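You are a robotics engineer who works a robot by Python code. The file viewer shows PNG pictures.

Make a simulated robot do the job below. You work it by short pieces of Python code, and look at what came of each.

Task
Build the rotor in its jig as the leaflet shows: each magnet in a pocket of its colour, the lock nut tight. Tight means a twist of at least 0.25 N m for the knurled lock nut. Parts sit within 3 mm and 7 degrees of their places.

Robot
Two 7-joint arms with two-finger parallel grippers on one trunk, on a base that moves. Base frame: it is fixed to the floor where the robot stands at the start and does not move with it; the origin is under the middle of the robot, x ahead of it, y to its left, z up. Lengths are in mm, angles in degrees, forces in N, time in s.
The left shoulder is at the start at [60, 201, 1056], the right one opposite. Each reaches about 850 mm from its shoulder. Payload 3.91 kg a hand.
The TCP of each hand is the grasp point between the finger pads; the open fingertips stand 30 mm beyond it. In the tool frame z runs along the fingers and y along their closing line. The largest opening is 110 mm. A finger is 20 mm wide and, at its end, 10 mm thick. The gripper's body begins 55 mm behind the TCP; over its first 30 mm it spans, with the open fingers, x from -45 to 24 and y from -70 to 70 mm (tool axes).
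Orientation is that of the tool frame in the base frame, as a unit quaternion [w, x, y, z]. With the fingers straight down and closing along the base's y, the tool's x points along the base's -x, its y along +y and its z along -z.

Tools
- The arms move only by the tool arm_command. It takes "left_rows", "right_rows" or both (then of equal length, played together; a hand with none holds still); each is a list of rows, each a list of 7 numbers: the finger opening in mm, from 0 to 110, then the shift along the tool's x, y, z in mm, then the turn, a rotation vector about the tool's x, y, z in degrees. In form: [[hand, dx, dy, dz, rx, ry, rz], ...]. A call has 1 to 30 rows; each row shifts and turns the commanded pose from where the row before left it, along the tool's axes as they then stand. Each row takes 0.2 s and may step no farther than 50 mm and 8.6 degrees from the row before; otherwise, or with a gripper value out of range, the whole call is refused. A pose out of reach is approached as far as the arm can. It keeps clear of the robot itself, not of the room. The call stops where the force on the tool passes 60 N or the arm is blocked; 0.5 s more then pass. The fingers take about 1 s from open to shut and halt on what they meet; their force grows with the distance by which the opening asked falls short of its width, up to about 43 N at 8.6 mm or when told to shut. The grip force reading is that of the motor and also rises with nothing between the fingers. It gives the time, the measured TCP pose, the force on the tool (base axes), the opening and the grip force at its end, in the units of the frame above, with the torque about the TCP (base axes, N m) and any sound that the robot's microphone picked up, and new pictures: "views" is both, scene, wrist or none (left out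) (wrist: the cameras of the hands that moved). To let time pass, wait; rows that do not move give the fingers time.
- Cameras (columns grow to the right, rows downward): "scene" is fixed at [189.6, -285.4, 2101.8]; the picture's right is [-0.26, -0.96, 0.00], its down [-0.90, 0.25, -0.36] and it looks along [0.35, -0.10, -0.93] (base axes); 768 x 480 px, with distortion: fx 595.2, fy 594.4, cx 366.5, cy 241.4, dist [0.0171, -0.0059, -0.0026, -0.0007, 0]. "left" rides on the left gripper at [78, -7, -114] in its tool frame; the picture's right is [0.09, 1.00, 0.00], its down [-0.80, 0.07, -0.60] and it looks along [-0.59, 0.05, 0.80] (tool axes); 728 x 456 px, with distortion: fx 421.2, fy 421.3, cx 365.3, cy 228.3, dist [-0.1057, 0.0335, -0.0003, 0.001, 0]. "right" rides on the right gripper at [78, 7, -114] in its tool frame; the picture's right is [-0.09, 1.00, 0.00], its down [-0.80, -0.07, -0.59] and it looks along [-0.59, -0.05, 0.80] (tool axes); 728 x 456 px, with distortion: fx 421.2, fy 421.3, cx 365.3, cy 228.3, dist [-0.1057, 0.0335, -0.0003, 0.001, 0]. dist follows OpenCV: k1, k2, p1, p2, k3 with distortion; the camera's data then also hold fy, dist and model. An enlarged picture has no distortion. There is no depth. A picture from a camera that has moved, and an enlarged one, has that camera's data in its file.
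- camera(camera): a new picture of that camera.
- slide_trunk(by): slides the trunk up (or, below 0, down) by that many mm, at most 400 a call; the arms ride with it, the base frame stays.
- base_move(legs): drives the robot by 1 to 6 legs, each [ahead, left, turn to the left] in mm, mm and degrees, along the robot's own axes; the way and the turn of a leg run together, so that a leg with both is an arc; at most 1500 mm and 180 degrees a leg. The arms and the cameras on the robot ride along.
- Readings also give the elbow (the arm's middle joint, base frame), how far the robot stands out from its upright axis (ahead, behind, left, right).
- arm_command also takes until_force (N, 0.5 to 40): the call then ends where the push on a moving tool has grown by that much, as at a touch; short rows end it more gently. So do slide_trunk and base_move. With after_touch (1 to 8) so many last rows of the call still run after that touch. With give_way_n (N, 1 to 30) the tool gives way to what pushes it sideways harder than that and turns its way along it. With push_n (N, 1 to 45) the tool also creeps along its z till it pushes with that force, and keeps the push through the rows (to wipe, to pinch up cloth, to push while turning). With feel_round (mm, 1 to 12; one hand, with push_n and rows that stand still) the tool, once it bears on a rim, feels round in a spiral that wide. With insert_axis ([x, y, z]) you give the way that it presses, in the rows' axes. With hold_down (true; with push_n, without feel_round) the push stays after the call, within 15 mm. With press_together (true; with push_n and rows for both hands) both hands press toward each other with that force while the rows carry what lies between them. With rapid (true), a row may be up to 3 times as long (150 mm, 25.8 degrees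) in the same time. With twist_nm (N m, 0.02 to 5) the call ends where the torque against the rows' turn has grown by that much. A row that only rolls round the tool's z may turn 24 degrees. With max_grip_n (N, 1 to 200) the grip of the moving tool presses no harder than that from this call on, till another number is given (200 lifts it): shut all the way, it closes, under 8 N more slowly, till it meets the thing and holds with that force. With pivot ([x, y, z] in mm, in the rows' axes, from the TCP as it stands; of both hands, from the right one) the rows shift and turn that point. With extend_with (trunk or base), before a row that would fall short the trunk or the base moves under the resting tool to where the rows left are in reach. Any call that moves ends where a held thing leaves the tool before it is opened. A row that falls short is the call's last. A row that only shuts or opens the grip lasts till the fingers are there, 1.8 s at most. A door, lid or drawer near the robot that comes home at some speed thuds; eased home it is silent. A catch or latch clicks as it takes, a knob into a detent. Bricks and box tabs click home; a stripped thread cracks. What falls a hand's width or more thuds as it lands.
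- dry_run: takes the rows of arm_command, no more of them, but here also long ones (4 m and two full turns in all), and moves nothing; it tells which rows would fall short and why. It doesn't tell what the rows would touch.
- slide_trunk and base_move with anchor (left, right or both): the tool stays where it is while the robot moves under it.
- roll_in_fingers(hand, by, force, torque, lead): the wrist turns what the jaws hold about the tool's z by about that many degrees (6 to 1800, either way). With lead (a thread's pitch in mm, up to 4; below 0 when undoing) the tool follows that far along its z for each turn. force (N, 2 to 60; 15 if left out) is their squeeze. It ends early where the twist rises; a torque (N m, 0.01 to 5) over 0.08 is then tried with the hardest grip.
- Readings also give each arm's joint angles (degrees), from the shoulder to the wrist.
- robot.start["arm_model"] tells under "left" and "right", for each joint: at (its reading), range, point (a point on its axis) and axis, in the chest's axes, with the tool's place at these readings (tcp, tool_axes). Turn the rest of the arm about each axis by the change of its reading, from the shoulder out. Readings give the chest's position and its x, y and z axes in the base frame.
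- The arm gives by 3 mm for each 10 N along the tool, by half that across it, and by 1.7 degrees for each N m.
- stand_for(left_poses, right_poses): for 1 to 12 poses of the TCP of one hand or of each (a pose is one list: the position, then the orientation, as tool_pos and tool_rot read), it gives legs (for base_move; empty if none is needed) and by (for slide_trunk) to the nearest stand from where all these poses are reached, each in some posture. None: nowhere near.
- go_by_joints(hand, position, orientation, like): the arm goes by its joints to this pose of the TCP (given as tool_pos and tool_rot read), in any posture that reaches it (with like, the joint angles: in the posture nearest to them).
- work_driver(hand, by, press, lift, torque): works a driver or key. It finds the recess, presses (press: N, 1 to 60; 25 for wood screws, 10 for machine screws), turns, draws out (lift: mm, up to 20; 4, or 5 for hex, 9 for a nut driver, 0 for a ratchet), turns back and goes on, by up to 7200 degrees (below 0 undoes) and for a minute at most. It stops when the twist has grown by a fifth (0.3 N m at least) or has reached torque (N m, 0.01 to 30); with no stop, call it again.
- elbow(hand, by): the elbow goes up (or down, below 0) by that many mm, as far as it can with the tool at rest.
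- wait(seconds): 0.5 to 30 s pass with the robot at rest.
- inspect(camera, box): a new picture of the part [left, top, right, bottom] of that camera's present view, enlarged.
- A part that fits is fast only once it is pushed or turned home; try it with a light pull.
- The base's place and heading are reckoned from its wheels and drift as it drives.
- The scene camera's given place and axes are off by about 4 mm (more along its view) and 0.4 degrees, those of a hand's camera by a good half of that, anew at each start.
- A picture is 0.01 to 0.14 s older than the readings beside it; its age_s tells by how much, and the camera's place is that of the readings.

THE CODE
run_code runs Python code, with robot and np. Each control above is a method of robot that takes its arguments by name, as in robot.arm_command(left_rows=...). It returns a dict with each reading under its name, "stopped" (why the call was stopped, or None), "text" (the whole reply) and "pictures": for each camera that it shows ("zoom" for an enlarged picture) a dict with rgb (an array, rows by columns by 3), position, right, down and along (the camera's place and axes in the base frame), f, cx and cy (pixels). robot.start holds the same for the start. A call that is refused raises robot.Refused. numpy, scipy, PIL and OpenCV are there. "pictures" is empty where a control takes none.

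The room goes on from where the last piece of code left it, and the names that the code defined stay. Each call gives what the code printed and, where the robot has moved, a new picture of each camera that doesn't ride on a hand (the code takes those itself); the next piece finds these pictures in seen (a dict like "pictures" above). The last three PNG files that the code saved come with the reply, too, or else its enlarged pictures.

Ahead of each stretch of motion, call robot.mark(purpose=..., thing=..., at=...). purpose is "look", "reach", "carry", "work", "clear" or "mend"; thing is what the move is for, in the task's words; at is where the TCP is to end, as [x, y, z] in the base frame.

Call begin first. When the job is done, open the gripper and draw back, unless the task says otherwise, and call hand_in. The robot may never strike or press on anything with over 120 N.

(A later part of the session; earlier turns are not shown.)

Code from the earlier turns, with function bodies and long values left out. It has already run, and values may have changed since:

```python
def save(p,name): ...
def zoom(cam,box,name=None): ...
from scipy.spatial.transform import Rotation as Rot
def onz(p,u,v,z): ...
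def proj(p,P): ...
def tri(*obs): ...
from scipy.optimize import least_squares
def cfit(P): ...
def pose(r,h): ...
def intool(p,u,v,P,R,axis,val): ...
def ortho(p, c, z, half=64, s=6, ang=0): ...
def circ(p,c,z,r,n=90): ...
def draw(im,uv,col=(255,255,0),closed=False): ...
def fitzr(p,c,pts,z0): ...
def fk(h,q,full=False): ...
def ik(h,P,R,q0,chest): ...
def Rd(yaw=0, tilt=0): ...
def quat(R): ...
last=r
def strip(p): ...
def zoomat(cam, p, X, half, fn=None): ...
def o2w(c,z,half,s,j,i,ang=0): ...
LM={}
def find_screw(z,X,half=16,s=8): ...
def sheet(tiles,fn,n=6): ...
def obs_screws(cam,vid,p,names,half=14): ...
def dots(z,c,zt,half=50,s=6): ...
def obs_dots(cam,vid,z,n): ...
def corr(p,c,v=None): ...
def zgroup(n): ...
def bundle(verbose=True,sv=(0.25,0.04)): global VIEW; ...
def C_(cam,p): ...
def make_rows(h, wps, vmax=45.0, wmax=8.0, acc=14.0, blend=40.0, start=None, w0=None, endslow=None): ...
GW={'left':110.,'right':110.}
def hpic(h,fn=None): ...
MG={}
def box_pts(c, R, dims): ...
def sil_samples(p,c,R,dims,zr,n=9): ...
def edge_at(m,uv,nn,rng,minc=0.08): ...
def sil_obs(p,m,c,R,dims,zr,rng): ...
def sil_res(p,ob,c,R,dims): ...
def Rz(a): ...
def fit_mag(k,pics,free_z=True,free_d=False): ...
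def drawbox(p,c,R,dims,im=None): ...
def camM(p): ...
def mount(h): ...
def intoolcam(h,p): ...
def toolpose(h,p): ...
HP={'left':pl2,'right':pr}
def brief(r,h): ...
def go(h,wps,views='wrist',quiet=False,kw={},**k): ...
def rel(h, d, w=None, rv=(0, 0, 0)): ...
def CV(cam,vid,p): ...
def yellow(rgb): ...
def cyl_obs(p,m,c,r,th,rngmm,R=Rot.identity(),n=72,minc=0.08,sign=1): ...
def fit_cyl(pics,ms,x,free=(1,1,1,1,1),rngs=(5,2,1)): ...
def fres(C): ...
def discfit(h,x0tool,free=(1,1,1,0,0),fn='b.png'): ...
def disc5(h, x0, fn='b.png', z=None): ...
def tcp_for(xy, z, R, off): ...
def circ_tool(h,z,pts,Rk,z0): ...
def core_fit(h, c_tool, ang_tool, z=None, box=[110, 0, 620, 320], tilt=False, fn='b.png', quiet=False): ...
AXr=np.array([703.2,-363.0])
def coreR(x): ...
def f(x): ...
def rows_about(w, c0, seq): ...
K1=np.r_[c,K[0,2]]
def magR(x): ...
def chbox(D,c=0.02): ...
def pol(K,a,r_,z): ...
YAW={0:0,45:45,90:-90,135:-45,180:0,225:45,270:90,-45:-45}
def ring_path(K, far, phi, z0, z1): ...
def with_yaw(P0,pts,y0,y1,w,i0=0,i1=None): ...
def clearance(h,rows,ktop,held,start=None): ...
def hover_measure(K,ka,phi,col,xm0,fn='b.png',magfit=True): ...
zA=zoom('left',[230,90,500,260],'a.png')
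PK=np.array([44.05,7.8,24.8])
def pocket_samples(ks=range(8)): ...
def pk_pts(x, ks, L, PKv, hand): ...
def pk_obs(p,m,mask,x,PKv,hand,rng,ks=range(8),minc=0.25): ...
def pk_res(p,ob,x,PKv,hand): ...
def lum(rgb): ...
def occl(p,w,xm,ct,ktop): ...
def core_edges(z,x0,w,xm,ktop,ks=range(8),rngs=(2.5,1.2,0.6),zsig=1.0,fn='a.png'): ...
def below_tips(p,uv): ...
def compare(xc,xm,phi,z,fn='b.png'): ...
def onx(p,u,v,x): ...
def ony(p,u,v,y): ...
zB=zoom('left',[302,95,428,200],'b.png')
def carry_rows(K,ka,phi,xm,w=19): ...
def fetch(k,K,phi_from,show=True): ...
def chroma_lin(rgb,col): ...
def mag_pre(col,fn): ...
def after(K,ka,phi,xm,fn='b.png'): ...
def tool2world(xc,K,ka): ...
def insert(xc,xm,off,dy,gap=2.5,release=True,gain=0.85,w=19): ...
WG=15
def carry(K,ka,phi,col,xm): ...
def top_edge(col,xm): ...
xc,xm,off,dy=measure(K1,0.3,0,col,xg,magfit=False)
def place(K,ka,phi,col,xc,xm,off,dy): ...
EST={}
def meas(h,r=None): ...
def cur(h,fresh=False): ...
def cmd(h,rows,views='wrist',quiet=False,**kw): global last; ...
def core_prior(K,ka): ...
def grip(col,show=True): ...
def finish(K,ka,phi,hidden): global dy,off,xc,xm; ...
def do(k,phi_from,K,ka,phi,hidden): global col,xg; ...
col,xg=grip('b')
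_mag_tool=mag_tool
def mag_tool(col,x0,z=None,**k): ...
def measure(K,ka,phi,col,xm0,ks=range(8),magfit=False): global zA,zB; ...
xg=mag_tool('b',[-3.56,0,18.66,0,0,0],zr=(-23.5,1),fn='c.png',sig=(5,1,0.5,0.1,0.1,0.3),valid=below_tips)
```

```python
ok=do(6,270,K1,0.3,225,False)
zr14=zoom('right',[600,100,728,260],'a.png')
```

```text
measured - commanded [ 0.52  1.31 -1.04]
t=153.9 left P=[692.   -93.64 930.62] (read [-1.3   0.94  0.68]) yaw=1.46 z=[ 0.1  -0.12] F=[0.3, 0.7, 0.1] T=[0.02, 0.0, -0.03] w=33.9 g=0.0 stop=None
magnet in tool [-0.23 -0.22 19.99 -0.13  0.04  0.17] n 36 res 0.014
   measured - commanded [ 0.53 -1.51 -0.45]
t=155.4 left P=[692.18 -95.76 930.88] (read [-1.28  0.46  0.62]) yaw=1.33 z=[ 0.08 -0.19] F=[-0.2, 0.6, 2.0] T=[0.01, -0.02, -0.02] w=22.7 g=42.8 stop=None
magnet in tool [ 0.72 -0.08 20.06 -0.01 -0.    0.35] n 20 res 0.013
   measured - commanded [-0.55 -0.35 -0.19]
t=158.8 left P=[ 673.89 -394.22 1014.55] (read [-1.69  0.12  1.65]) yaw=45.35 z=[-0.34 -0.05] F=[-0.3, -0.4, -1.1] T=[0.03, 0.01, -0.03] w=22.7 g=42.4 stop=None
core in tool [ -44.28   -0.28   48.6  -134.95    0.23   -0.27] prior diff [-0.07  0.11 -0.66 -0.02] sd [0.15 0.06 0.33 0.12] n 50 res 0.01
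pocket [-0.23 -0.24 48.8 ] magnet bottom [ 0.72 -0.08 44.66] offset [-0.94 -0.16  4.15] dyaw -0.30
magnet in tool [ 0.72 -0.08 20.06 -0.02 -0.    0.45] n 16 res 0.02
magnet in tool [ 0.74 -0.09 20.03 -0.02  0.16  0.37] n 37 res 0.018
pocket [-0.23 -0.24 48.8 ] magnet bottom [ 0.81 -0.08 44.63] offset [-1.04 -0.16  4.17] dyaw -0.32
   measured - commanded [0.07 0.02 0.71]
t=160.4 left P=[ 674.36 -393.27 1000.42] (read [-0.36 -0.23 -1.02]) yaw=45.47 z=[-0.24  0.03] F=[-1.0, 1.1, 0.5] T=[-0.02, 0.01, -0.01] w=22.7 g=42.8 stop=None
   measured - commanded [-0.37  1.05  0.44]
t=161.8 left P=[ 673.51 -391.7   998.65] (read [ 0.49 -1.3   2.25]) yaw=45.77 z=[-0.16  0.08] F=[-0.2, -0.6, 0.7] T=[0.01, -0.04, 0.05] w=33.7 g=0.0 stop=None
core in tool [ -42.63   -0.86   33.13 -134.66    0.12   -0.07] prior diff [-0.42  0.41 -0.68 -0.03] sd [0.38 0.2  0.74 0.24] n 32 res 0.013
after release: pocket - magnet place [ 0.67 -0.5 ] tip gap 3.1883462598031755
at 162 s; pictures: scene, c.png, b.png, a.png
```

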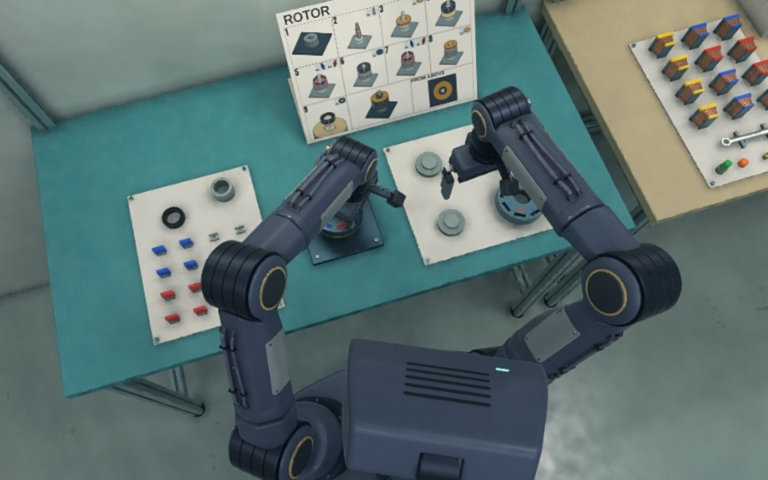

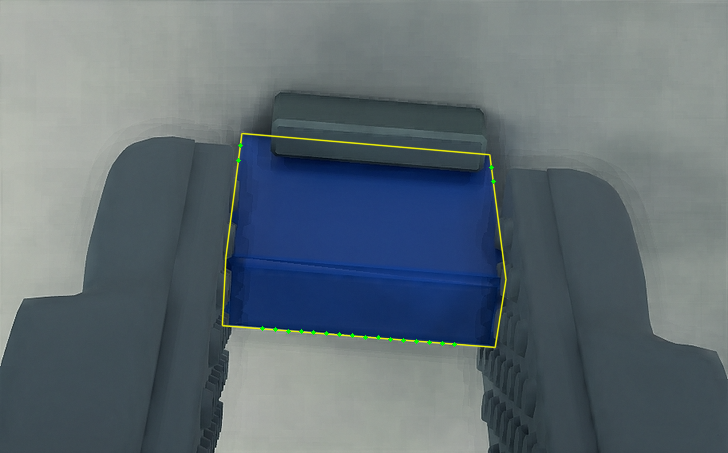

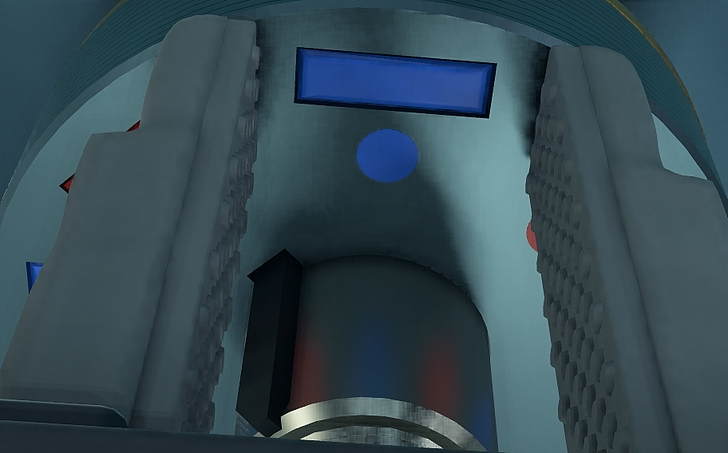

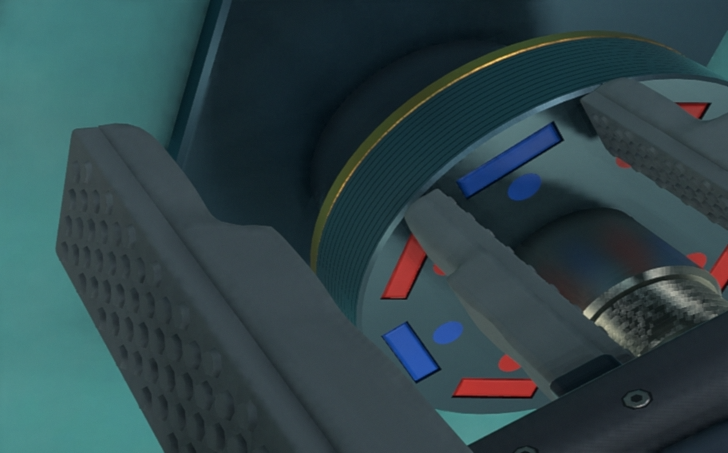

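```python
robot.mark(purpose='clear',thing='blue magnet',at=[640,-140,1050])
P,R=cur('left');G=np.array([640,-140,1050.])
pts=[(P+[0,0,18],25)]+[(q,) for q in ring_path(K1,G,225,P[2]+25,0)[::-1]]+[(G,)]
rows=make_rows('left',with_yaw(P,pts,45.5,1.35,34),blend=22);print(clearance('left',rows,K1[2],False))
r=cmd('left',rows)
zoom('scene',[300,178,380,245],'a.png')
K=np.array([LM['c2_%d'%k] for k in range(8)]);c,R_,e=cfit(K);a2=np.mean((np.degrees(np.arctan2(K[:,1]-c[1],K[:,0]-c[0]))-45*np.arange(8))%360);cc2=np.r_[c,K[0,2]];print(cc2,a2)
```

```text
[14.1  6.2]
   measured - commanded [ 0.52 -0.25 -0.26]
t=164.8 left P=[ 641.34 -140.29 1049.48] (read [-1.64  0.09  0.52]) yaw=1.41 z=[ 0.07 -0.1 ] F=[-0.5, 0.0, 0.8] T=[-0.02, -0.03, 0.05] w=33.7 g=0.1 stop=None
[ 639.25 -759.86  924.81] 61.479512036623106
at 165 s; pictures: scene, a.png
```

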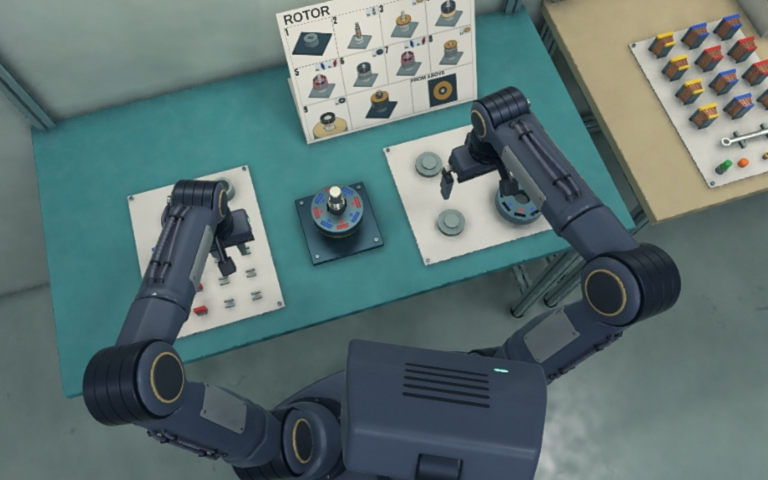

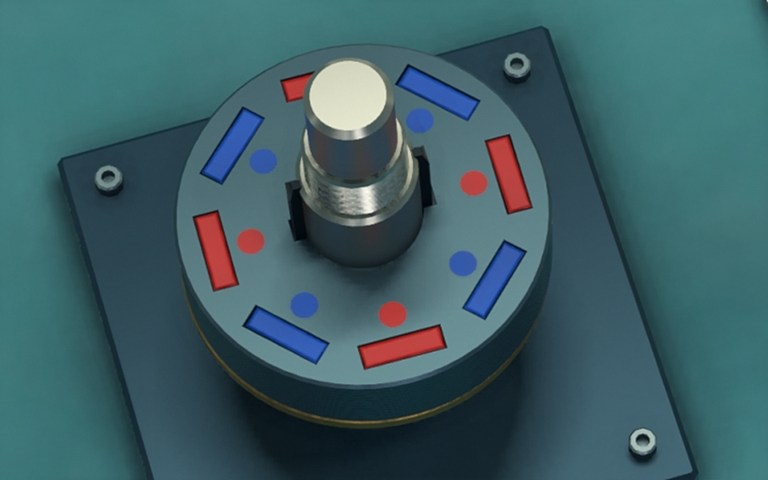

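```python
R2=Rd(a2-90+5.5)
robot.mark(purpose='reach',thing='second core',at=[641,-761,933])
T=tcp_for(cc2,964,R2,[21,0,0])
r=go('right',[(T+[0,0,35],R2,110),(T,R2,110,14)],blend=25)
xc=core_fit('right',[21,0,39.5],95.5,tilt=True)
```

```text
measured - commanded [-1.42 -1.51 -1.11]
t=167.1 right P=[ 656.21 -769.07  962.79] (read [ 1.89 -1.03  0.21]) yaw=-23.26 z=[-0.19  0.14] F=[-0.4, 0.2, 0.6] T=[0.01, -0.01, -0.01] w=109.9 g=0.1 stop=None
core in tool [20.75  1.37 37.7  95.31  0.14  0.01] n 8 res 0.04
at 167 s; pictures: scene, b.png
```

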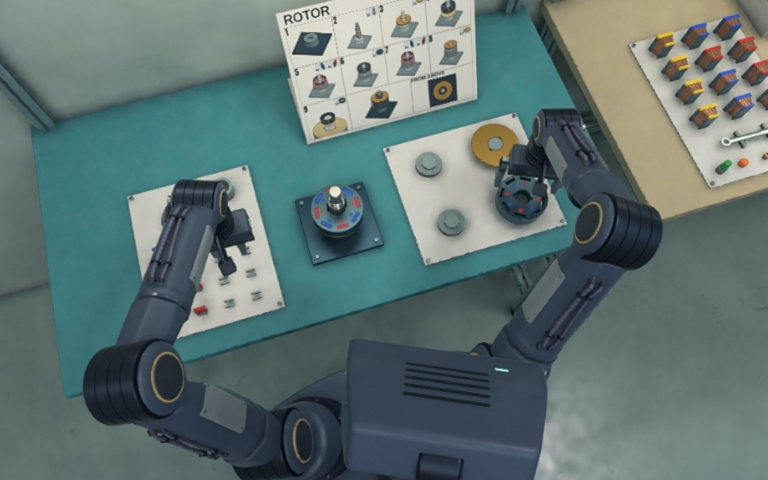

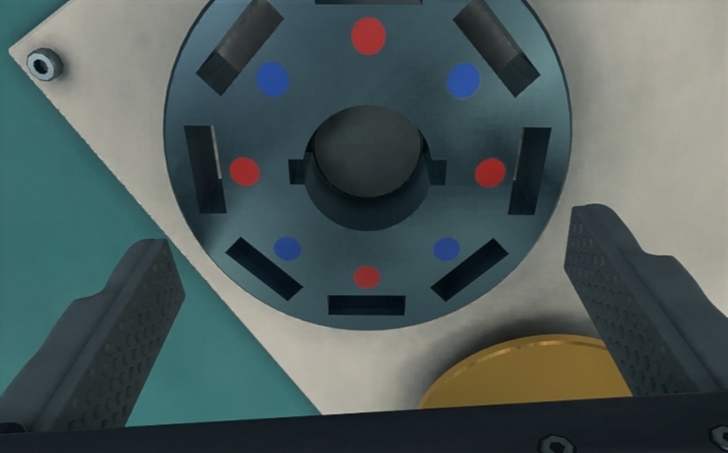

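```python
r=cmd('right',[[110,0,1.45,7,0,0,-0.1],[110,0,0,8,0,0,0],[110,0.7,0,8,0,0,0],[110,1.5,0,5,0,0,0]],until_force=4)
xc=core_fit('right',[18.5,0,9.7],95.4,tilt=True)
if not r['stopped']:
    dz=float(np.clip(xc[2]-8.7,-1,1.5))
    r=cmd('right',[[110,1.5,float(xc[1]+0.09),dz,0,0,0]]+[[110,2.5,0,0,0,0,0]]*6,until_force=5)
    xc=core_fit('right',[6,0,9],95.4,tilt=True,quiet=True,box=[110,20,620,340]);xc=core_fit('right',xc[:3],95.4,tilt=True,box=[110,20,620,340])
```

```text
measured - commanded [ 0.1   0.64 -0.47]
t=168.6 right P=[ 656.54 -765.93  935.16] (read [-0.14 -0.07 -0.36]) yaw=-23.25 z=[-0.12  0.15] F=[-0.3, 1.1, -0.3] T=[0.02, 0.0, -0.02] w=109.9 g=0.0 stop=None
core in tool [18.76 -1.06 10.24 95.33  0.14 -0.06] n 8 res 0.03
   measured - commanded [1.41 0.67 0.64]
t=170.3 right P=[ 641.9  -761.06  934.13] (read [0.7  1.86 0.67]) yaw=-23.22 z=[-0.05  0.17] F=[-0.1, -0.2, 0.8] T=[0.01, -0.03, 0.01] w=109.9 g=0.1 stop=None
core in tool [ 3.43 -0.26  8.41 95.18  0.09 -0.11] n 8 res 0.05
at 170 s; pictures: scene, b.png
```

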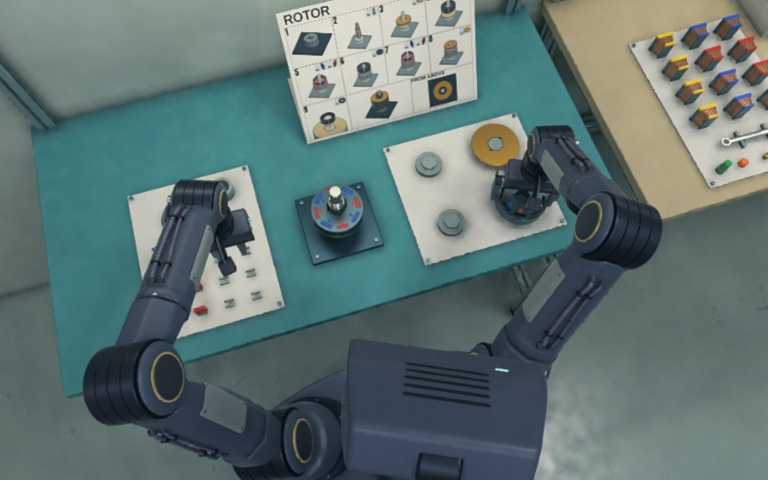

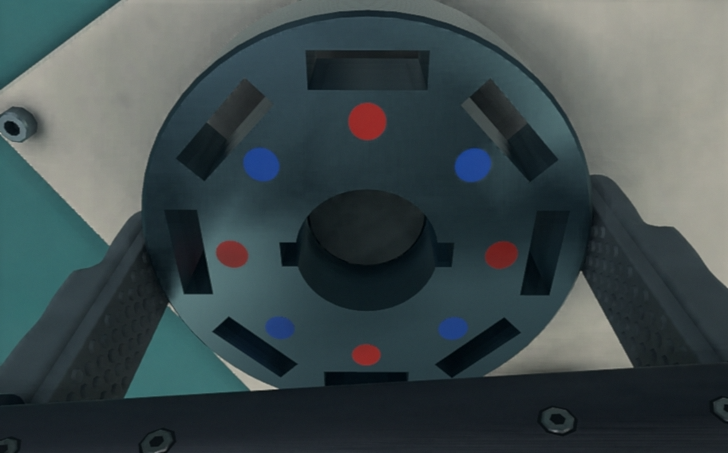

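```python
r=cmd('right',[[0,0,-0.15,0,0,0,0],[0,0,0,0,0,0,0]])
xc=core_fit('right',xc[:3],95.3,tilt=True,box=[110,20,620,340]);xc0=xc.copy()
robot.mark(purpose='carry',thing='second core',at=[707,-363,1001])
P,R=cur('right')
r=go('right',[(P+[0,0,22],R,0,10),(P+[6,40,55],Rd(-19),0)],acc=4,vmax=20,wmax=4,blend=12)
xc=core_fit('right',xc[:3],95.3,tilt=True,box=[110,20,620,340])
if abs(xc[2]-xc0[2])<0.4 and not r['stopped']:
    R=Rd(0.5+xc[3]-90);T=tcp_for(AXr+[0.7,0],1054,R,xc[:3])
    r=go('right',[([685,-490,1098],Rd(-2),0),([T[0],T[1],1099],R,0),(T,R,0,10)],vmax=26,acc=5,blend=20,wmax=4)
    xc=core_fit('right',xc[:3],95.3,tilt=True,box=[110,20,620,340]);zb=zoom('right',[290,130,440,250],'c.png')
```

```text
measured - commanded [ 1.18  0.53 -0.08]
t=171.1 right P=[ 641.93 -761.19  932.8 ] (read [0.77 1.89 2.2 ]) yaw=-22.81 z=[-0.22  0.06] F=[0.3, -1.1, -0.3] T=[0.27, 0.09, -0.03] w=109.1 g=43.4 stop=None
core in tool [ 3.04 -0.13  8.6  95.68  0.09 -0.17] n 8 res 0.06
   measured - commanded [-0.11 -1.38  0.93]
t=173.1 right P=[ 646.83 -721.39  989.8 ] (read [ 0.87 -1.31  0.2 ]) yaw=-18.85 z=[0.16 0.18] F=[0.6, 0.3, -12.9] T=[-0.02, -0.03, 0.02] w=109.1 g=43.4 stop=None
core in tool [ 3.06 -0.12  8.57 95.67  0.1  -0.14] n 8 res 0.04
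   measured - commanded [-0.93  1.4  -1.32]
t=178.8 right P=[ 705.21 -361.9  1053.26] (read [ 1.59  1.5  -1.16]) yaw=6.46 z=[ 0.12 -0.11] F=[-0.2, -0.2, -13.4] T=[-0.01, -0.07, 0.0] w=109.1 g=42.9 stop=None
core in tool [ 3.04 -0.14  8.59 95.66  0.05 -0.15] n 8 res 0.02
at 179 s; pictures: scene, b.png, c.png
```

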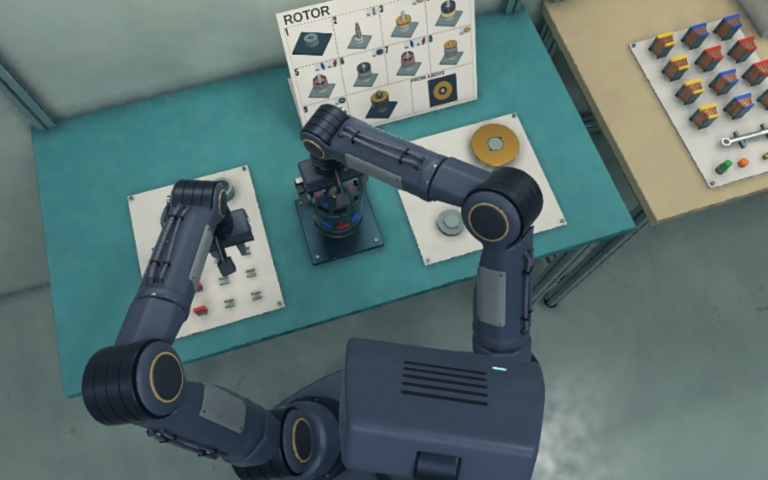

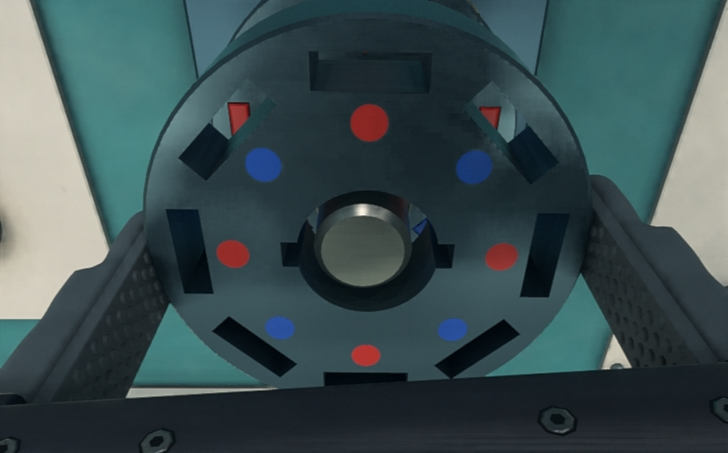

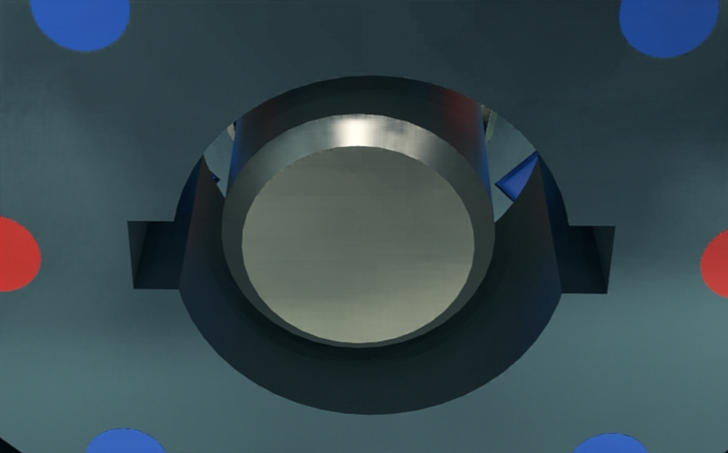

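```python
p=C_('right',intoolcam('right',zb))
pts=[(242,243),(280,172),(358,146),(434,172),(474,245),(437,316),(358,343),(278,315)]
for zz in (7,8,9,10):print(zz,cfit([onz(p,*a,zz) for a in pts]))
pts=[(221.5,230),(247,165),(297,126),(358,114),(420,126),(470,165),(495,232),(470,301),(358,348),(245,299)]
for zz in (9,10,11,12):print(zz,cfit([onz(p,*a,zz) for a in pts]))
```

```text
7 (array([ 4.94, -1.03]), np.float64(10.158640592820792), np.float64(0.03989525406343939))
8 (array([ 4.31, -1.1 ]), np.float64(10.244615354521022), np.float64(0.04023289618491621))
9 (array([ 3.69, -1.16]), np.float64(10.330590116221254), np.float64(0.04057053830639204))
10 (array([ 3.07, -1.23]), np.float64(10.416564877921486), np.float64(0.040908180427867744))
9 (array([ 4.87, -1.  ]), np.float64(12.197494625251382), np.float64(0.07768097080683893))
10 (array([ 4.26, -1.07]), np.float64(12.299006415182845), np.float64(0.07832745884659285))
11 (array([ 3.64, -1.13]), np.float64(12.400518205114302), np.float64(0.07897394688635123))
12 (array([ 3.03, -1.19]), np.float64(12.50202999504576), np.float64(0.07962043492610624))
at 179 s; pictures: none, as the robot has not moved
```

```python
rows=[[0,0.3,-1.0,2,0,0,0.3]]+[[0,0,0,5,0,0,0]]*3+[[0,0,0,3,0,0,0]]*4+[[0,0,0,5,0,0,0]]*4+[[0,0,0,2,0,0,0]]*4
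r=cmd('right',rows,until_force=12)
save(HP['right'],'a.png');zl11=zoom('left',[0,60,200,260],'b.png')
```

```text
measured - commanded [-0.64  0.54  4.86]
t=182.2 right P=[ 705.49 -363.31 1001.9 ] (read [ 0.61  1.51 -1.  ]) yaw=5.91 z=[-0.15  0.01] F=[4.4, -0.6, -3.8] T=[-0.06, 0.25, 0.04] w=109.1 g=42.8 stop=None
at 182 s; pictures: scene, a.png, b.png
```

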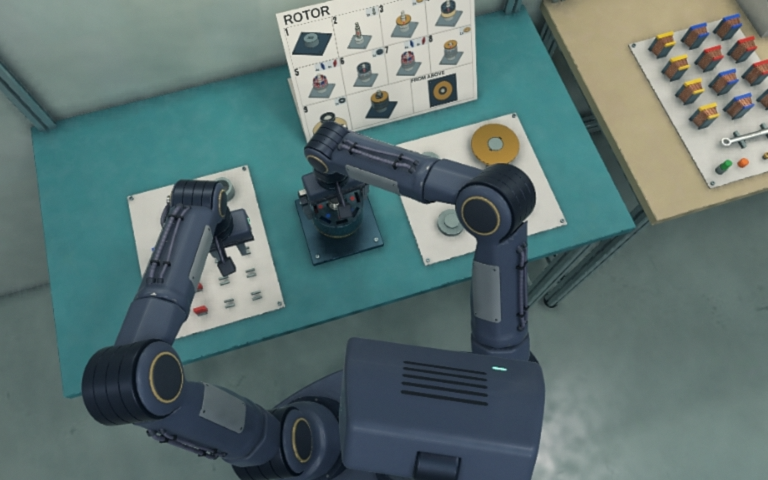

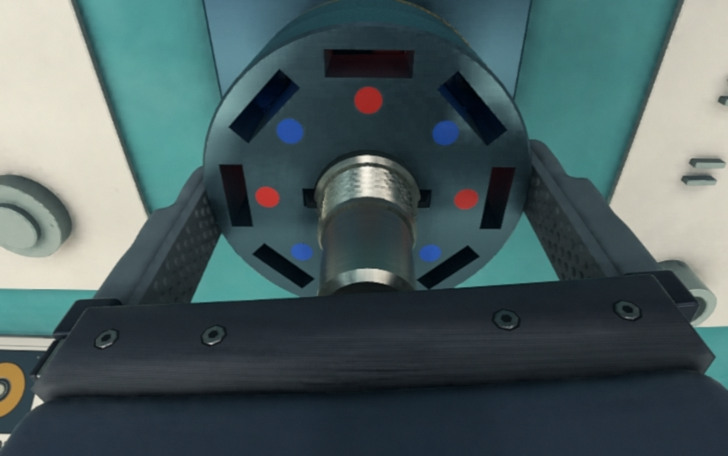

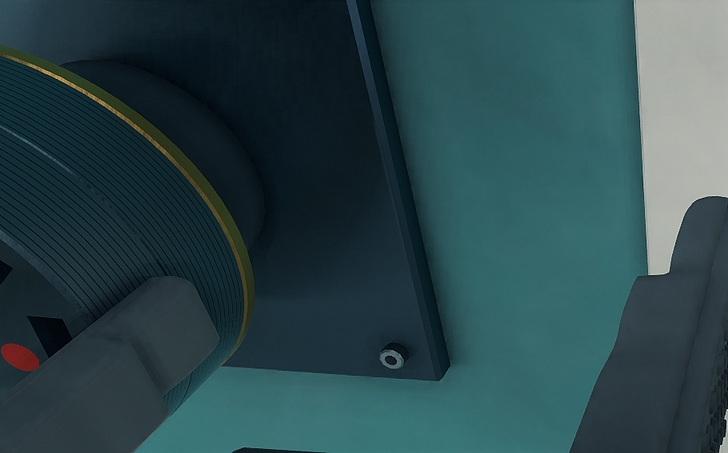

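```python
robot.mark(purpose='clear',thing='second core',at=[803,-744,1010])
r=cmd('right',[[110,0,0,-1.5,0,0,0],[110,0,0,-2,0,0,0]],views='wrist')
P,R=cur('right');D2c=np.array([789.3,-755.8,903.3]);R3=Rd(42.5);T=tcp_for(D2c,1010,R3,[20,0,0])
r=go('right',[(P+[0,0,25],R,110,12),(P+[0,0,100],R,110),([770,-620,1095],Rd(30),110),(T,R3,110)],blend=22)
zs15=zoom('scene',[300,175,380,242],'a.png');pl15=hpic('left');zl15=zoom('left',[0,60,200,260],'b.png');save(HP['right'],'c.png')
```

```text
measured - commanded [-0.    0.27  0.42]
t=183.8 right P=[ 706.41 -363.14 1001.06] (read [-0.21  0.84  0.74]) yaw=5.96 z=[ 0.26 -0.14] F=[-1.1, 3.1, 0.0] T=[0.06, 0.01, 0.01] w=110.4 g=0.1 stop=None
   measured - commanded [ 0.4  -0.18  0.63]
t=187.9 right P=[ 804.39 -742.83 1010.66] (read [ 0.11  0.73 -0.06]) yaw=42.47 z=[-0.07  0.16] F=[-0.3, 0.4, 0.7] T=[-0.01, -0.01, -0.01] w=110.4 g=0.0 stop=None
at 188 s; pictures: scene, a.png, b.png, c.png
```

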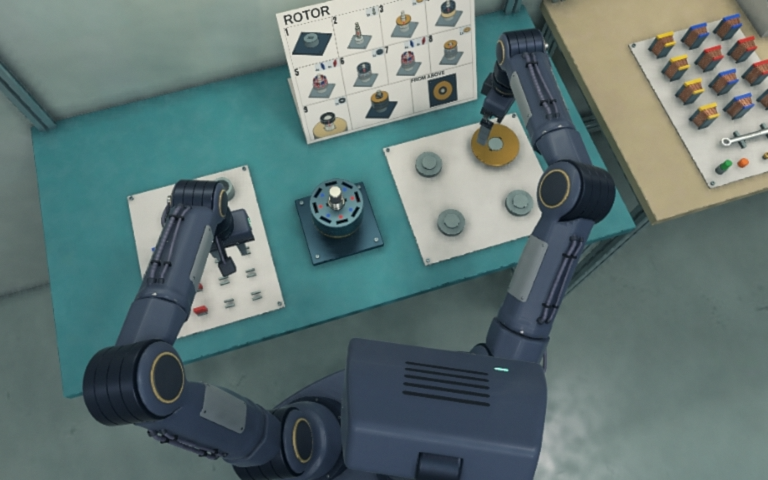

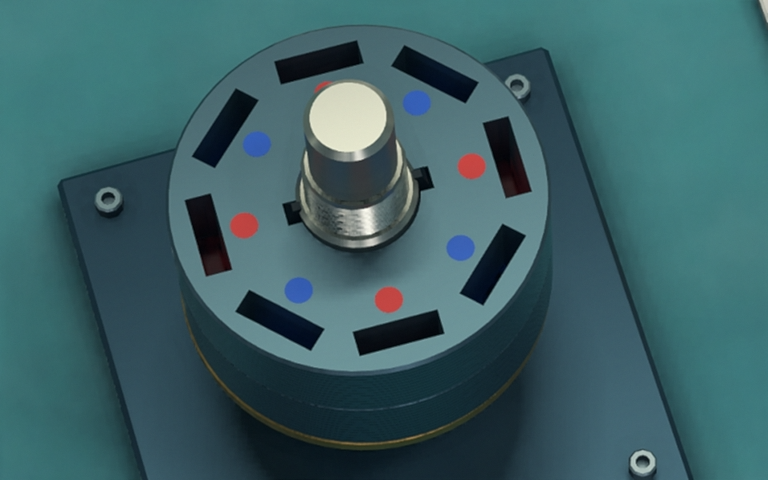

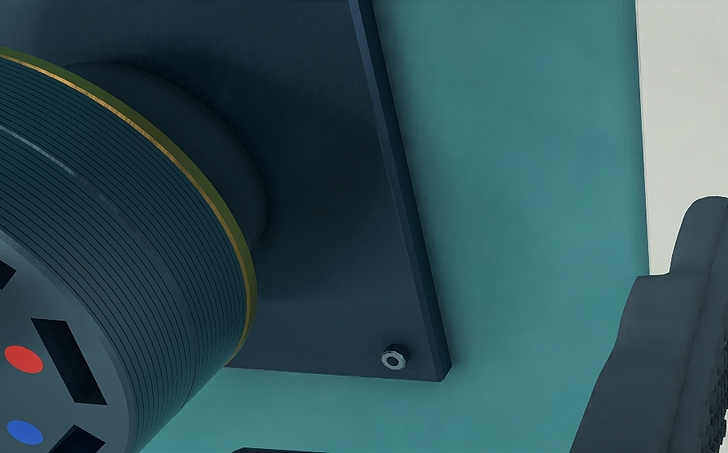

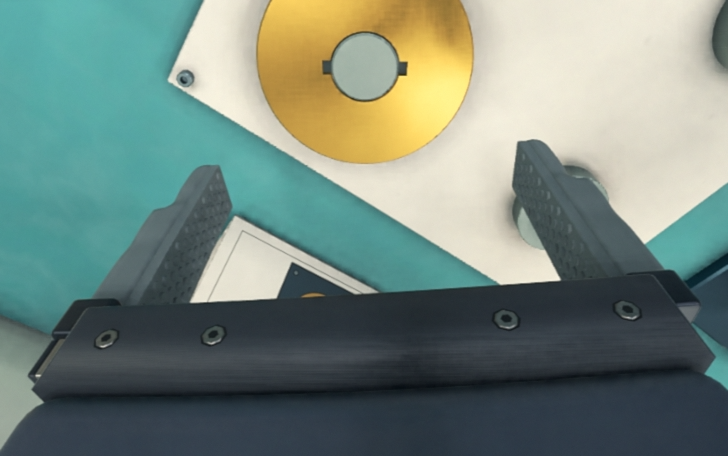

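```python
t=obs_screws('left',15,pl15,['jNL','jFL']);bundle(False,sv=(0.6,0.08))
ps_=[C_('scene',zs15),CV('left',15,zl15)];x=np.r_[K1[:2],992.3,0.4,0,0];ms=[lum(p['rgb']) for p in ps_]
for g in (2,1,0.6):
    obs=[pk_obs(p,m,None,x,PK,1,g,minc=10) for p,m in zip(ps_,ms)]
    s=least_squares(lambda y:np.concatenate([pk_res(p,o,np.r_[y,0,0],PK,1) for p,o in zip(ps_,obs)]),x[:4],loss='cauchy',f_scale=0.2);x[:4]=s.x
print(x,[len(o[0]) for o in obs],np.median(np.abs(s.fun)),LM['k1_1'][2])
K2=x[:3].copy();KA2=float(x[3])
```

```text
[ 703.82 -363.    992.35    0.37    0.      0.  ] [256, 47] 0.07953149888276649 966.1687546055415
at 188 s; pictures: 457_zoom.png, 458_zoom.png
```

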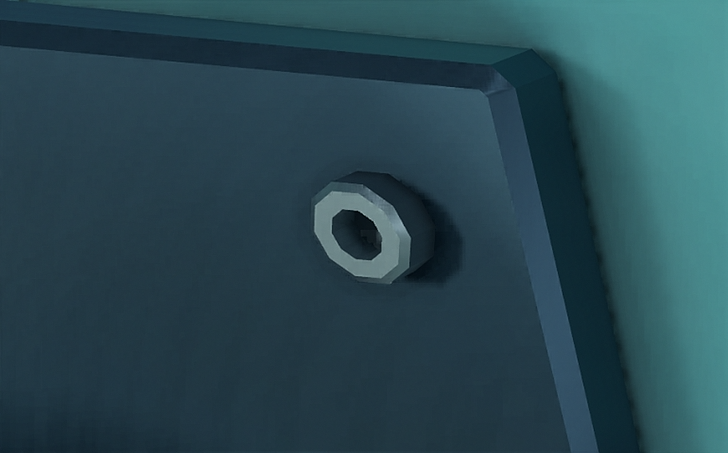

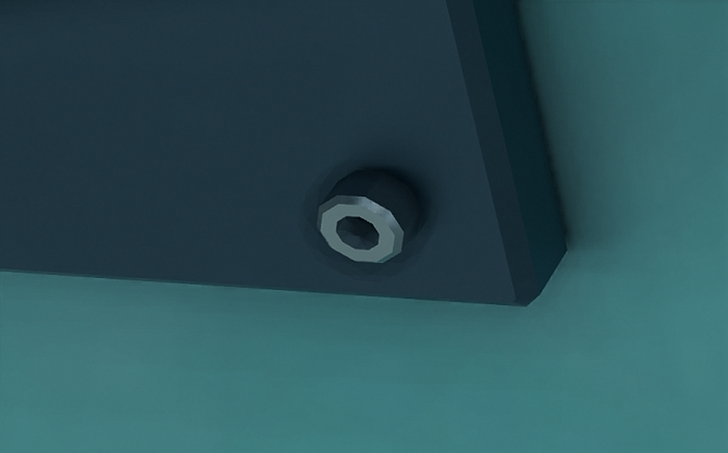

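```python
k=9;G=MG[k]+[0,0,21]
robot.mark(purpose='reach',thing='red magnet',at=[float(round(a)) for a in G])
r=go('left',[(G+[0,0,45],Rd(1.35),34),(G,Rd(1.35),34,13)],blend=22)
col,xg=grip('r',False)
ok=finish(K2,KA2,180,False)
```

```text
measured - commanded [ 1.09  0.82 -0.21]
t=190.1 left P=[638.6  -35.98 931.07] (read [-0.3  -0.12  0.83]) yaw=1.34 z=[-0.01 -0.1 ] F=[-0.2, -0.3, -1.3] T=[0.0, 0.0, 0.0] w=33.7 g=0.0 stop=None
magnet in tool [ 0.18 -0.26 21.31 -0.12  0.03  0.21] n 36 res 0.018
   measured - commanded [1.03 0.28 1.13]
t=190.9 left P=[639.25 -36.58 933.1 ] (read [-0.95  0.58 -0.7 ]) yaw=1.44 z=[ 0.02 -0.17] F=[-0.1, -0.1, -0.4] T=[-0.02, -0.03, 0.0] w=22.6 g=34.9 stop=None
magnet in tool [ 0.59 -0.11 21.45 -0.01 -0.    0.23] n 22 res 0.012
   measured - commanded [-1.82 -0.3   0.44]
t=194.6 left P=[ 659.17 -362.96 1043.67] (read [-1.27 -1.24  0.33]) yaw=0.44 z=[-0.09 -0.08] F=[1.1, -0.3, 0.3] T=[0.02, -0.02, 0.02] w=22.6 g=35.0 stop=None
core in tool [ -45.15    1.03   50.93 -179.96   -0.09   -0.14] prior diff [ 0.26  0.68 -0.44  0.01] sd [0.15 0.06 0.34 0.14] n 42 res 0.008
pocket [-1.1   1.06 51.04] magnet bottom [ 0.59 -0.11 46.05] offset [-1.69  1.17  4.99] dyaw -0.19
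magnet in tool [ 0.54 -0.11 21.45 -0.   -0.    0.12] n 16 res 0.009
magnet in tool [ 0.54 -0.09 21.45  0.02  0.01  0.03] n 39 res 0.009
pocket [-1.1   1.06 51.04] magnet bottom [ 0.54 -0.1  46.05] offset [-1.64  1.16  4.99] dyaw 0.01
core in tool [ -43.68   -0.     48.85 -179.96   -0.09   -0.16] prior diff [-0.81  0.07  0.54 -0.  ] sd [0.14 0.06 0.31 0.12] n 50 res 0.008
pocket [ 0.37  0.03 48.97] magnet bottom [ 0.54 -0.1  46.05] offset [-0.17  0.13  2.92] dyaw 0.01
   measured - commanded [ 0.34 -0.4   1.22]
t=196.8 left P=[ 662.38 -362.78 1026.73] (read [-1.48 -0.02 -0.83]) yaw=0.43 z=[-0.18 -0.13] F=[-0.3, 0.0, -0.5] T=[-0.04, -0.03, 0.03] w=22.6 g=34.6 stop=None
   measured - commanded [0.07 0.47 0.46]
t=197.6 left P=[ 661.69 -361.7  1025.9 ] (read [-0.49 -0.6  -0.2 ]) yaw=0.47 z=[ 0.17 -0.27] F=[1.1, 0.1, 0.7] T=[0.01, 0.03, -0.03] w=33.6 g=0.0 stop=None
core in tool [ -42.63   -1.05   33.35 -179.98   -0.26    0.15] prior diff [-0.35  0.11 -0.22 -0.03] sd [0.33 0.2  0.63 0.24] n 32 res 0.012
after release: pocket - magnet place [ 0.88 -0.95] tip gap 3.231182281367495
at 198 s; pictures: scene, c.png, a.png, b.png
```

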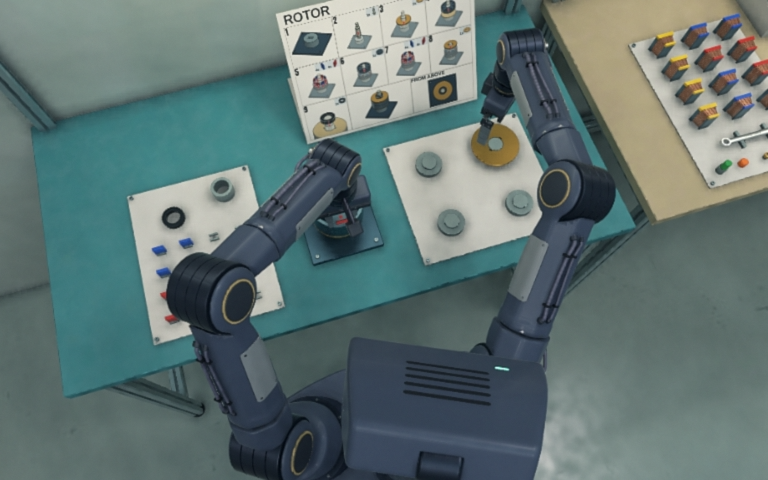

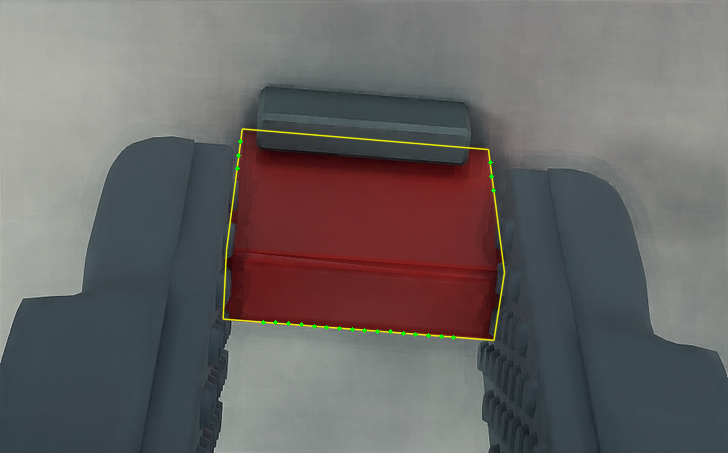

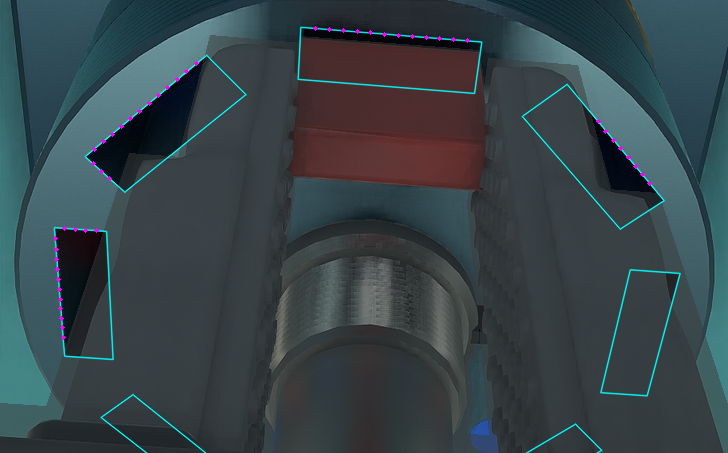

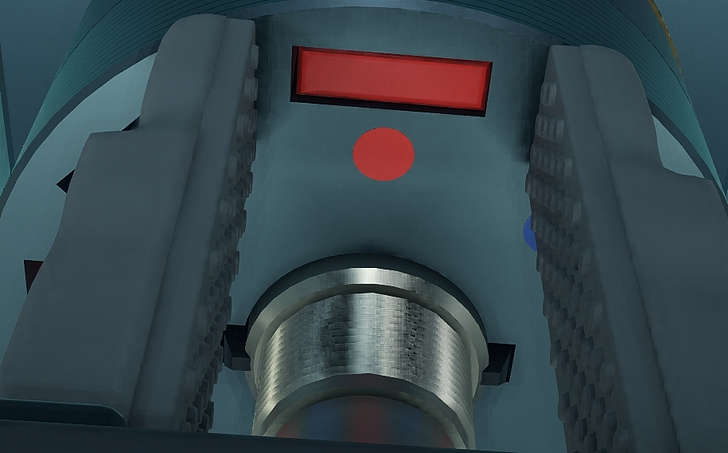

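```python
ok=do(5,180,K2,KA2,135,False)
if ok:
    import shutil;shutil.copy('b.png','d.png')
    ok=do(13,135,K2,KA2,90,False)
```

```text
measured - commanded [ 0.4  -0.78  1.82]
t=201.4 left P=[690.73 -37.93 933.74] (read [-1.93  1.23  0.16]) yaw=1.29 z=[-0.2   0.11] F=[0.3, 0.0, -0.6] T=[0.03, -0.02, 0.01] w=33.6 g=0.1 stop=None
magnet in tool [ 0.06  0.7  22.65  0.03  0.02 -0.2 ] n 36 res 0.013
   measured - commanded [0.14 0.6  0.95]
t=202.1 left P=[689.05 -35.31 931.67] (read [ 1.15 -0.19  0.53]) yaw=1.33 z=[0.11 0.1 ] F=[-0.1, 1.9, 1.0] T=[0.06, 0.06, -0.03] w=22.7 g=34.6 stop=None
magnet in tool [ 0.64 -0.12 21.04 -0.   -0.    0.03] n 20 res 0.007
t=204.0 left P=[ 692.44 -175.64 1024.95] (read [-0.84 -0.16 -1.05]) yaw=-19.90 z=[0.14 0.41] F=[0.2, 0.1, 1.2] T=[-0.04, 0.01, -0.03] w=14.9 g=0.0 stop=stopped in row 8 (left hand): the held thing left the tool; the commanded pose is now the measured one
   > stopped in row 8 (left hand): the held thing left the tool; the commanded pose is now the measured one
Traceback (most recent call last):
  File "code109", line 2, in <module>
    ok=do(5,180,K2,KA2,135,False)
  File "code96", line 50, in do
    col,xg=fetch(k,K,phi_from,show=False);return finish(K,ka,phi,hidden)
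                                                 ~~~~~~^^^^^^^^^^^^^^^^^
  File "code96", line 41, in finish
    carry(K,ka,phi,col,xg)
    ~~~~~^^^^^^^^^^^^^^^^^
  File "code93", line 13, in carry
    r=cmd('left',rows);assert not r['stopped']
                              ^^^^^^^^^^^^^^^^
AssertionError
at 204 s; pictures: scene, c.png
```

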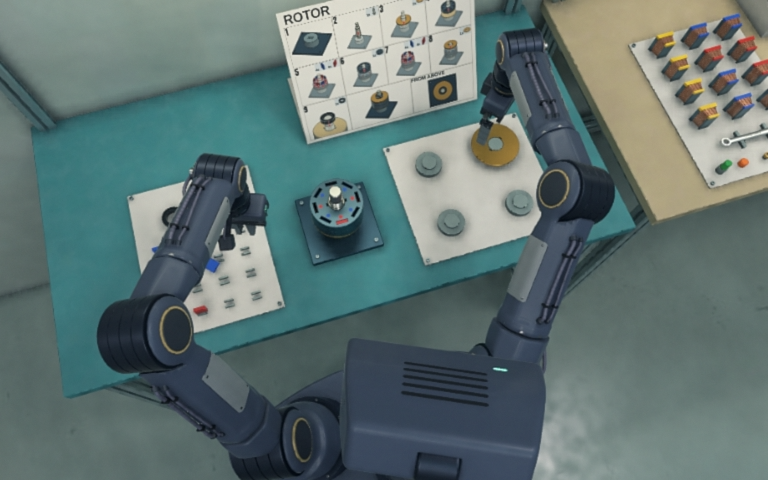

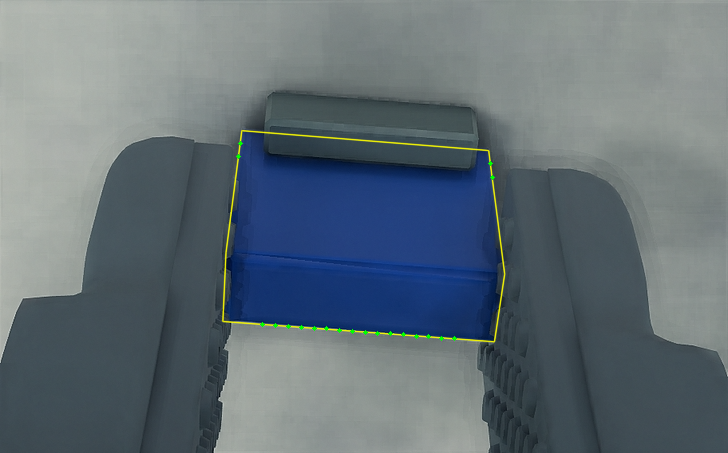

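```python
print(r['text'] if 'left' in r['text'] else '');print(last['text'][-400:])
pl16=HP['left'];save(pl16,'a.png');zs16=zoom('scene',[180,240,244,290],'b.png')
```

```text
t: 190.1
left_tool_pos: [638.3, -36.1, 931.9]
left_tool_rot: [0.001, -0.011, 1.0, 0.0]
left_wrist_force: [-0.2, -0.3, -1.3]
left_wrist_torque: [0.0, 0.0, 0.0]
left_width: 33.7
left_gripper_force: 0.0
left_joint angles: [6.4, 22.2, -6.7, 107.5, -22.9, 48.2, 4.1]
left_elbow: [401.7, -22.0, 1346.4]
right_tool_pos: [804.7, -741.9, 1010.6]
right_tool_rot: [0.0, -0.362, 0.932, 0.001]
right_wrist_force: [0.7, 0.3, -0.3]
right_wrist_torque: [-0.01, -0.01, -0.01]
right_width: 110.4
right_gripper_force: 0.2
right_joint angles: [19.8, 44.3, 14.4, 51.3, -29.9, 82.7, -49.2]
right_elbow: [495.3, -709.0, 1256.5]
left joints allow a turn about the tool's z of: [190.0, -240.0]
trunk travel left (down, up): [-501.0, 89.0]
robot x, y, heading: [215.5, -347.7, -0.2]
stands out: [648.0, 287.0, 384.0, 466.0]
chest position: [216.2, -346.1, 1056.6]
chest axes: [[1.0, -0.0033, -0.0023], [0.0033, 1.0, 0.0002], [0.0023, -0.0002, 1.0]]
turn about the tool's z of: [190.0, -240.0]
trunk travel left (down, up): [-500.0, 90.0]
robot x, y, heading: [215.5, -347.7, -0.2]
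stands out: [648.0, 287.0, 354.0, 466.0]
chest position: [216.5, -346.4, 1055.8]
chest axes: [[1.0, -0.0033, -0.0022], [0.0033, 1.0, 0.0003], [0.0022, -0.0003, 1.0]]
stopped in row 8 (left hand): the held thing left the tool; the commanded pose is now the measured one
at 204 s; pictures: a.png, b.png
```

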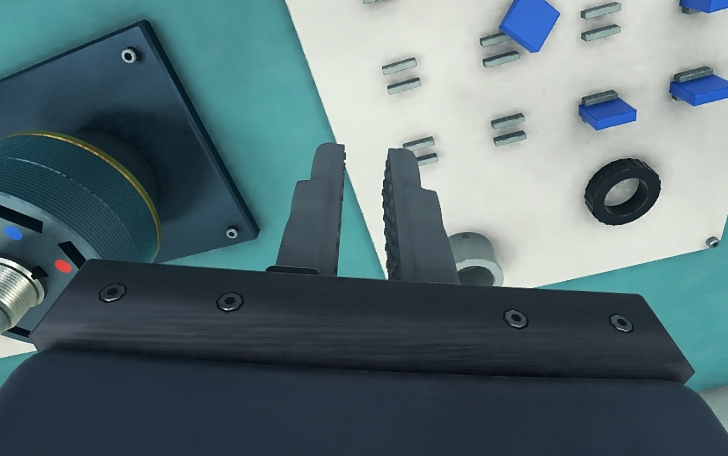

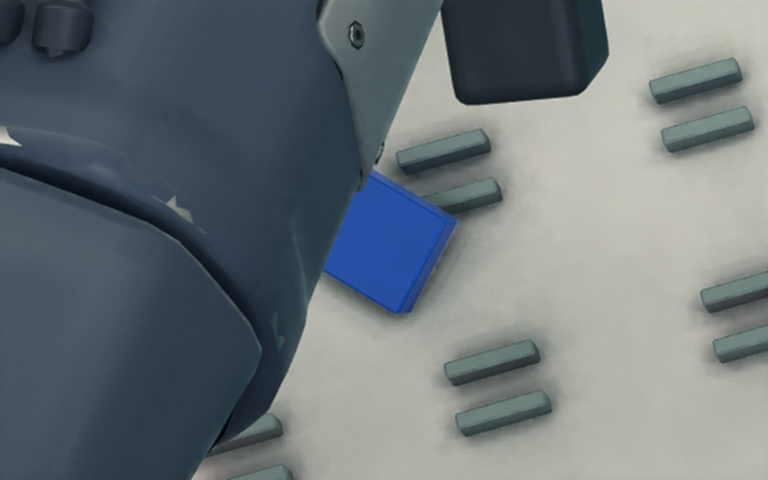

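```python
t=obs_screws('left',16,pl16,['jNL','jFL','mFL']);bundle(False,sv=(0.6,0.08));print(VIEW[('left',16)])
zl16=zoom('left',[470,0,590,75],'a.png');zs16b=zoom('scene',[196,252,232,275],'b.png')
```

```text
[ 0.62 -0.96  0.03  0.04 -0.02  0.  ]
at 204 s; pictures: a.png, b.png
```

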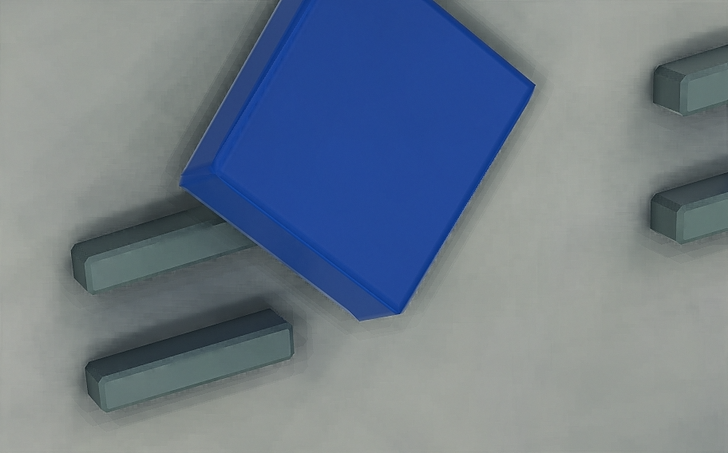

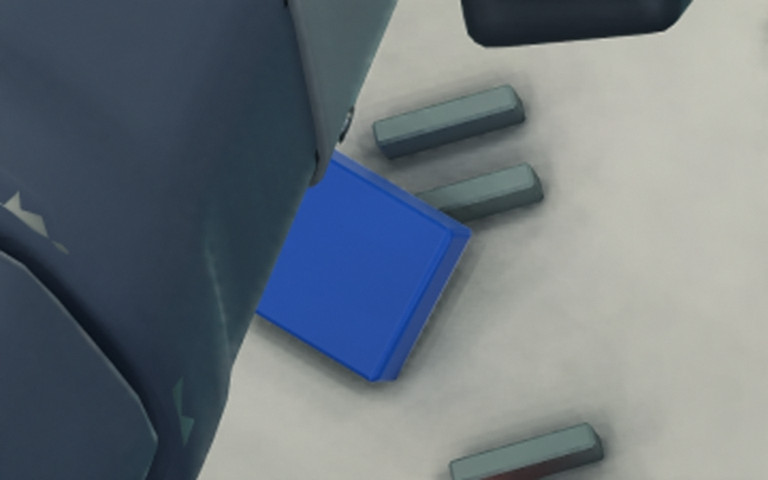

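```python
a=C_('scene',zs16b);b=CV('left',16,zl16)
# magnet frame: x = normal of the upper face, z = toward the raised end, origin at the raised end's centre
def corners(x,D):
    R=Rot.from_rotvec(x[3:6]);t,w,h=D
    return {n:x[:3]+R.apply(v) for n,v in dict(C=[t/2,w/2,0],Cl=[-t/2,w/2,0],B=[t/2,-w/2,0],Bl=[-t/2,-w/2,0],A=[t/2,-w/2,-h],D=[t/2,w/2,-h],Dl=[-t/2,w/2,-h]).items()}
ob=[(b,'A',(535,86)),(b,'B',(402,314)),(b,'C',(213,176)),(b,'Bl',(359,321)),(b,'Cl',(180,184)),(a,'C',(453,228)),(a,'Cl',(471,233)),(a,'D',(372,381)),(a,'Dl',(396,379))]
best=None
for sgn in (1,-1):
    zax=np.array([0.65,-0.65,0.4]);zax/=np.linalg.norm(zax);yax=sgn*np.array([-0.707,-0.707,0]);xax=np.cross(yax,zax)
    x0=np.r_[685,-85,897,Rot.from_matrix(np.c_[xax,yax,zax]).as_rotvec(),6.85,24,24.5]
    s=least_squares(lambda x:np.concatenate([(proj(p,corners(x,x[6:])[n])[0]-uv)*0.1 for p,n,uv in ob]),x0);print(s.x,s.cost,Rot.from_rotvec(s.x[3:6]).as_matrix().T.round(3).tolist())
    if s.x[6]>0 and (best is None or s.cost<best.cost):best=s
```

```text
[686.92 -84.78 896.08   1.39  -0.56   1.98   6.94  25.32  23.71] 0.26360945257668705 [[-0.23, 0.265, 0.936], [-0.715, -0.699, 0.022], [0.66, -0.665, 0.35]]
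[686.92 -84.78 896.08   0.46   1.15  -0.71  -6.94 -25.32  23.71] 0.2636094525754994 [[0.23, -0.265, -0.936], [0.715, 0.699, -0.022], [0.66, -0.665, 0.35]]
at 204 s; pictures: none, as the robot has not moved
```

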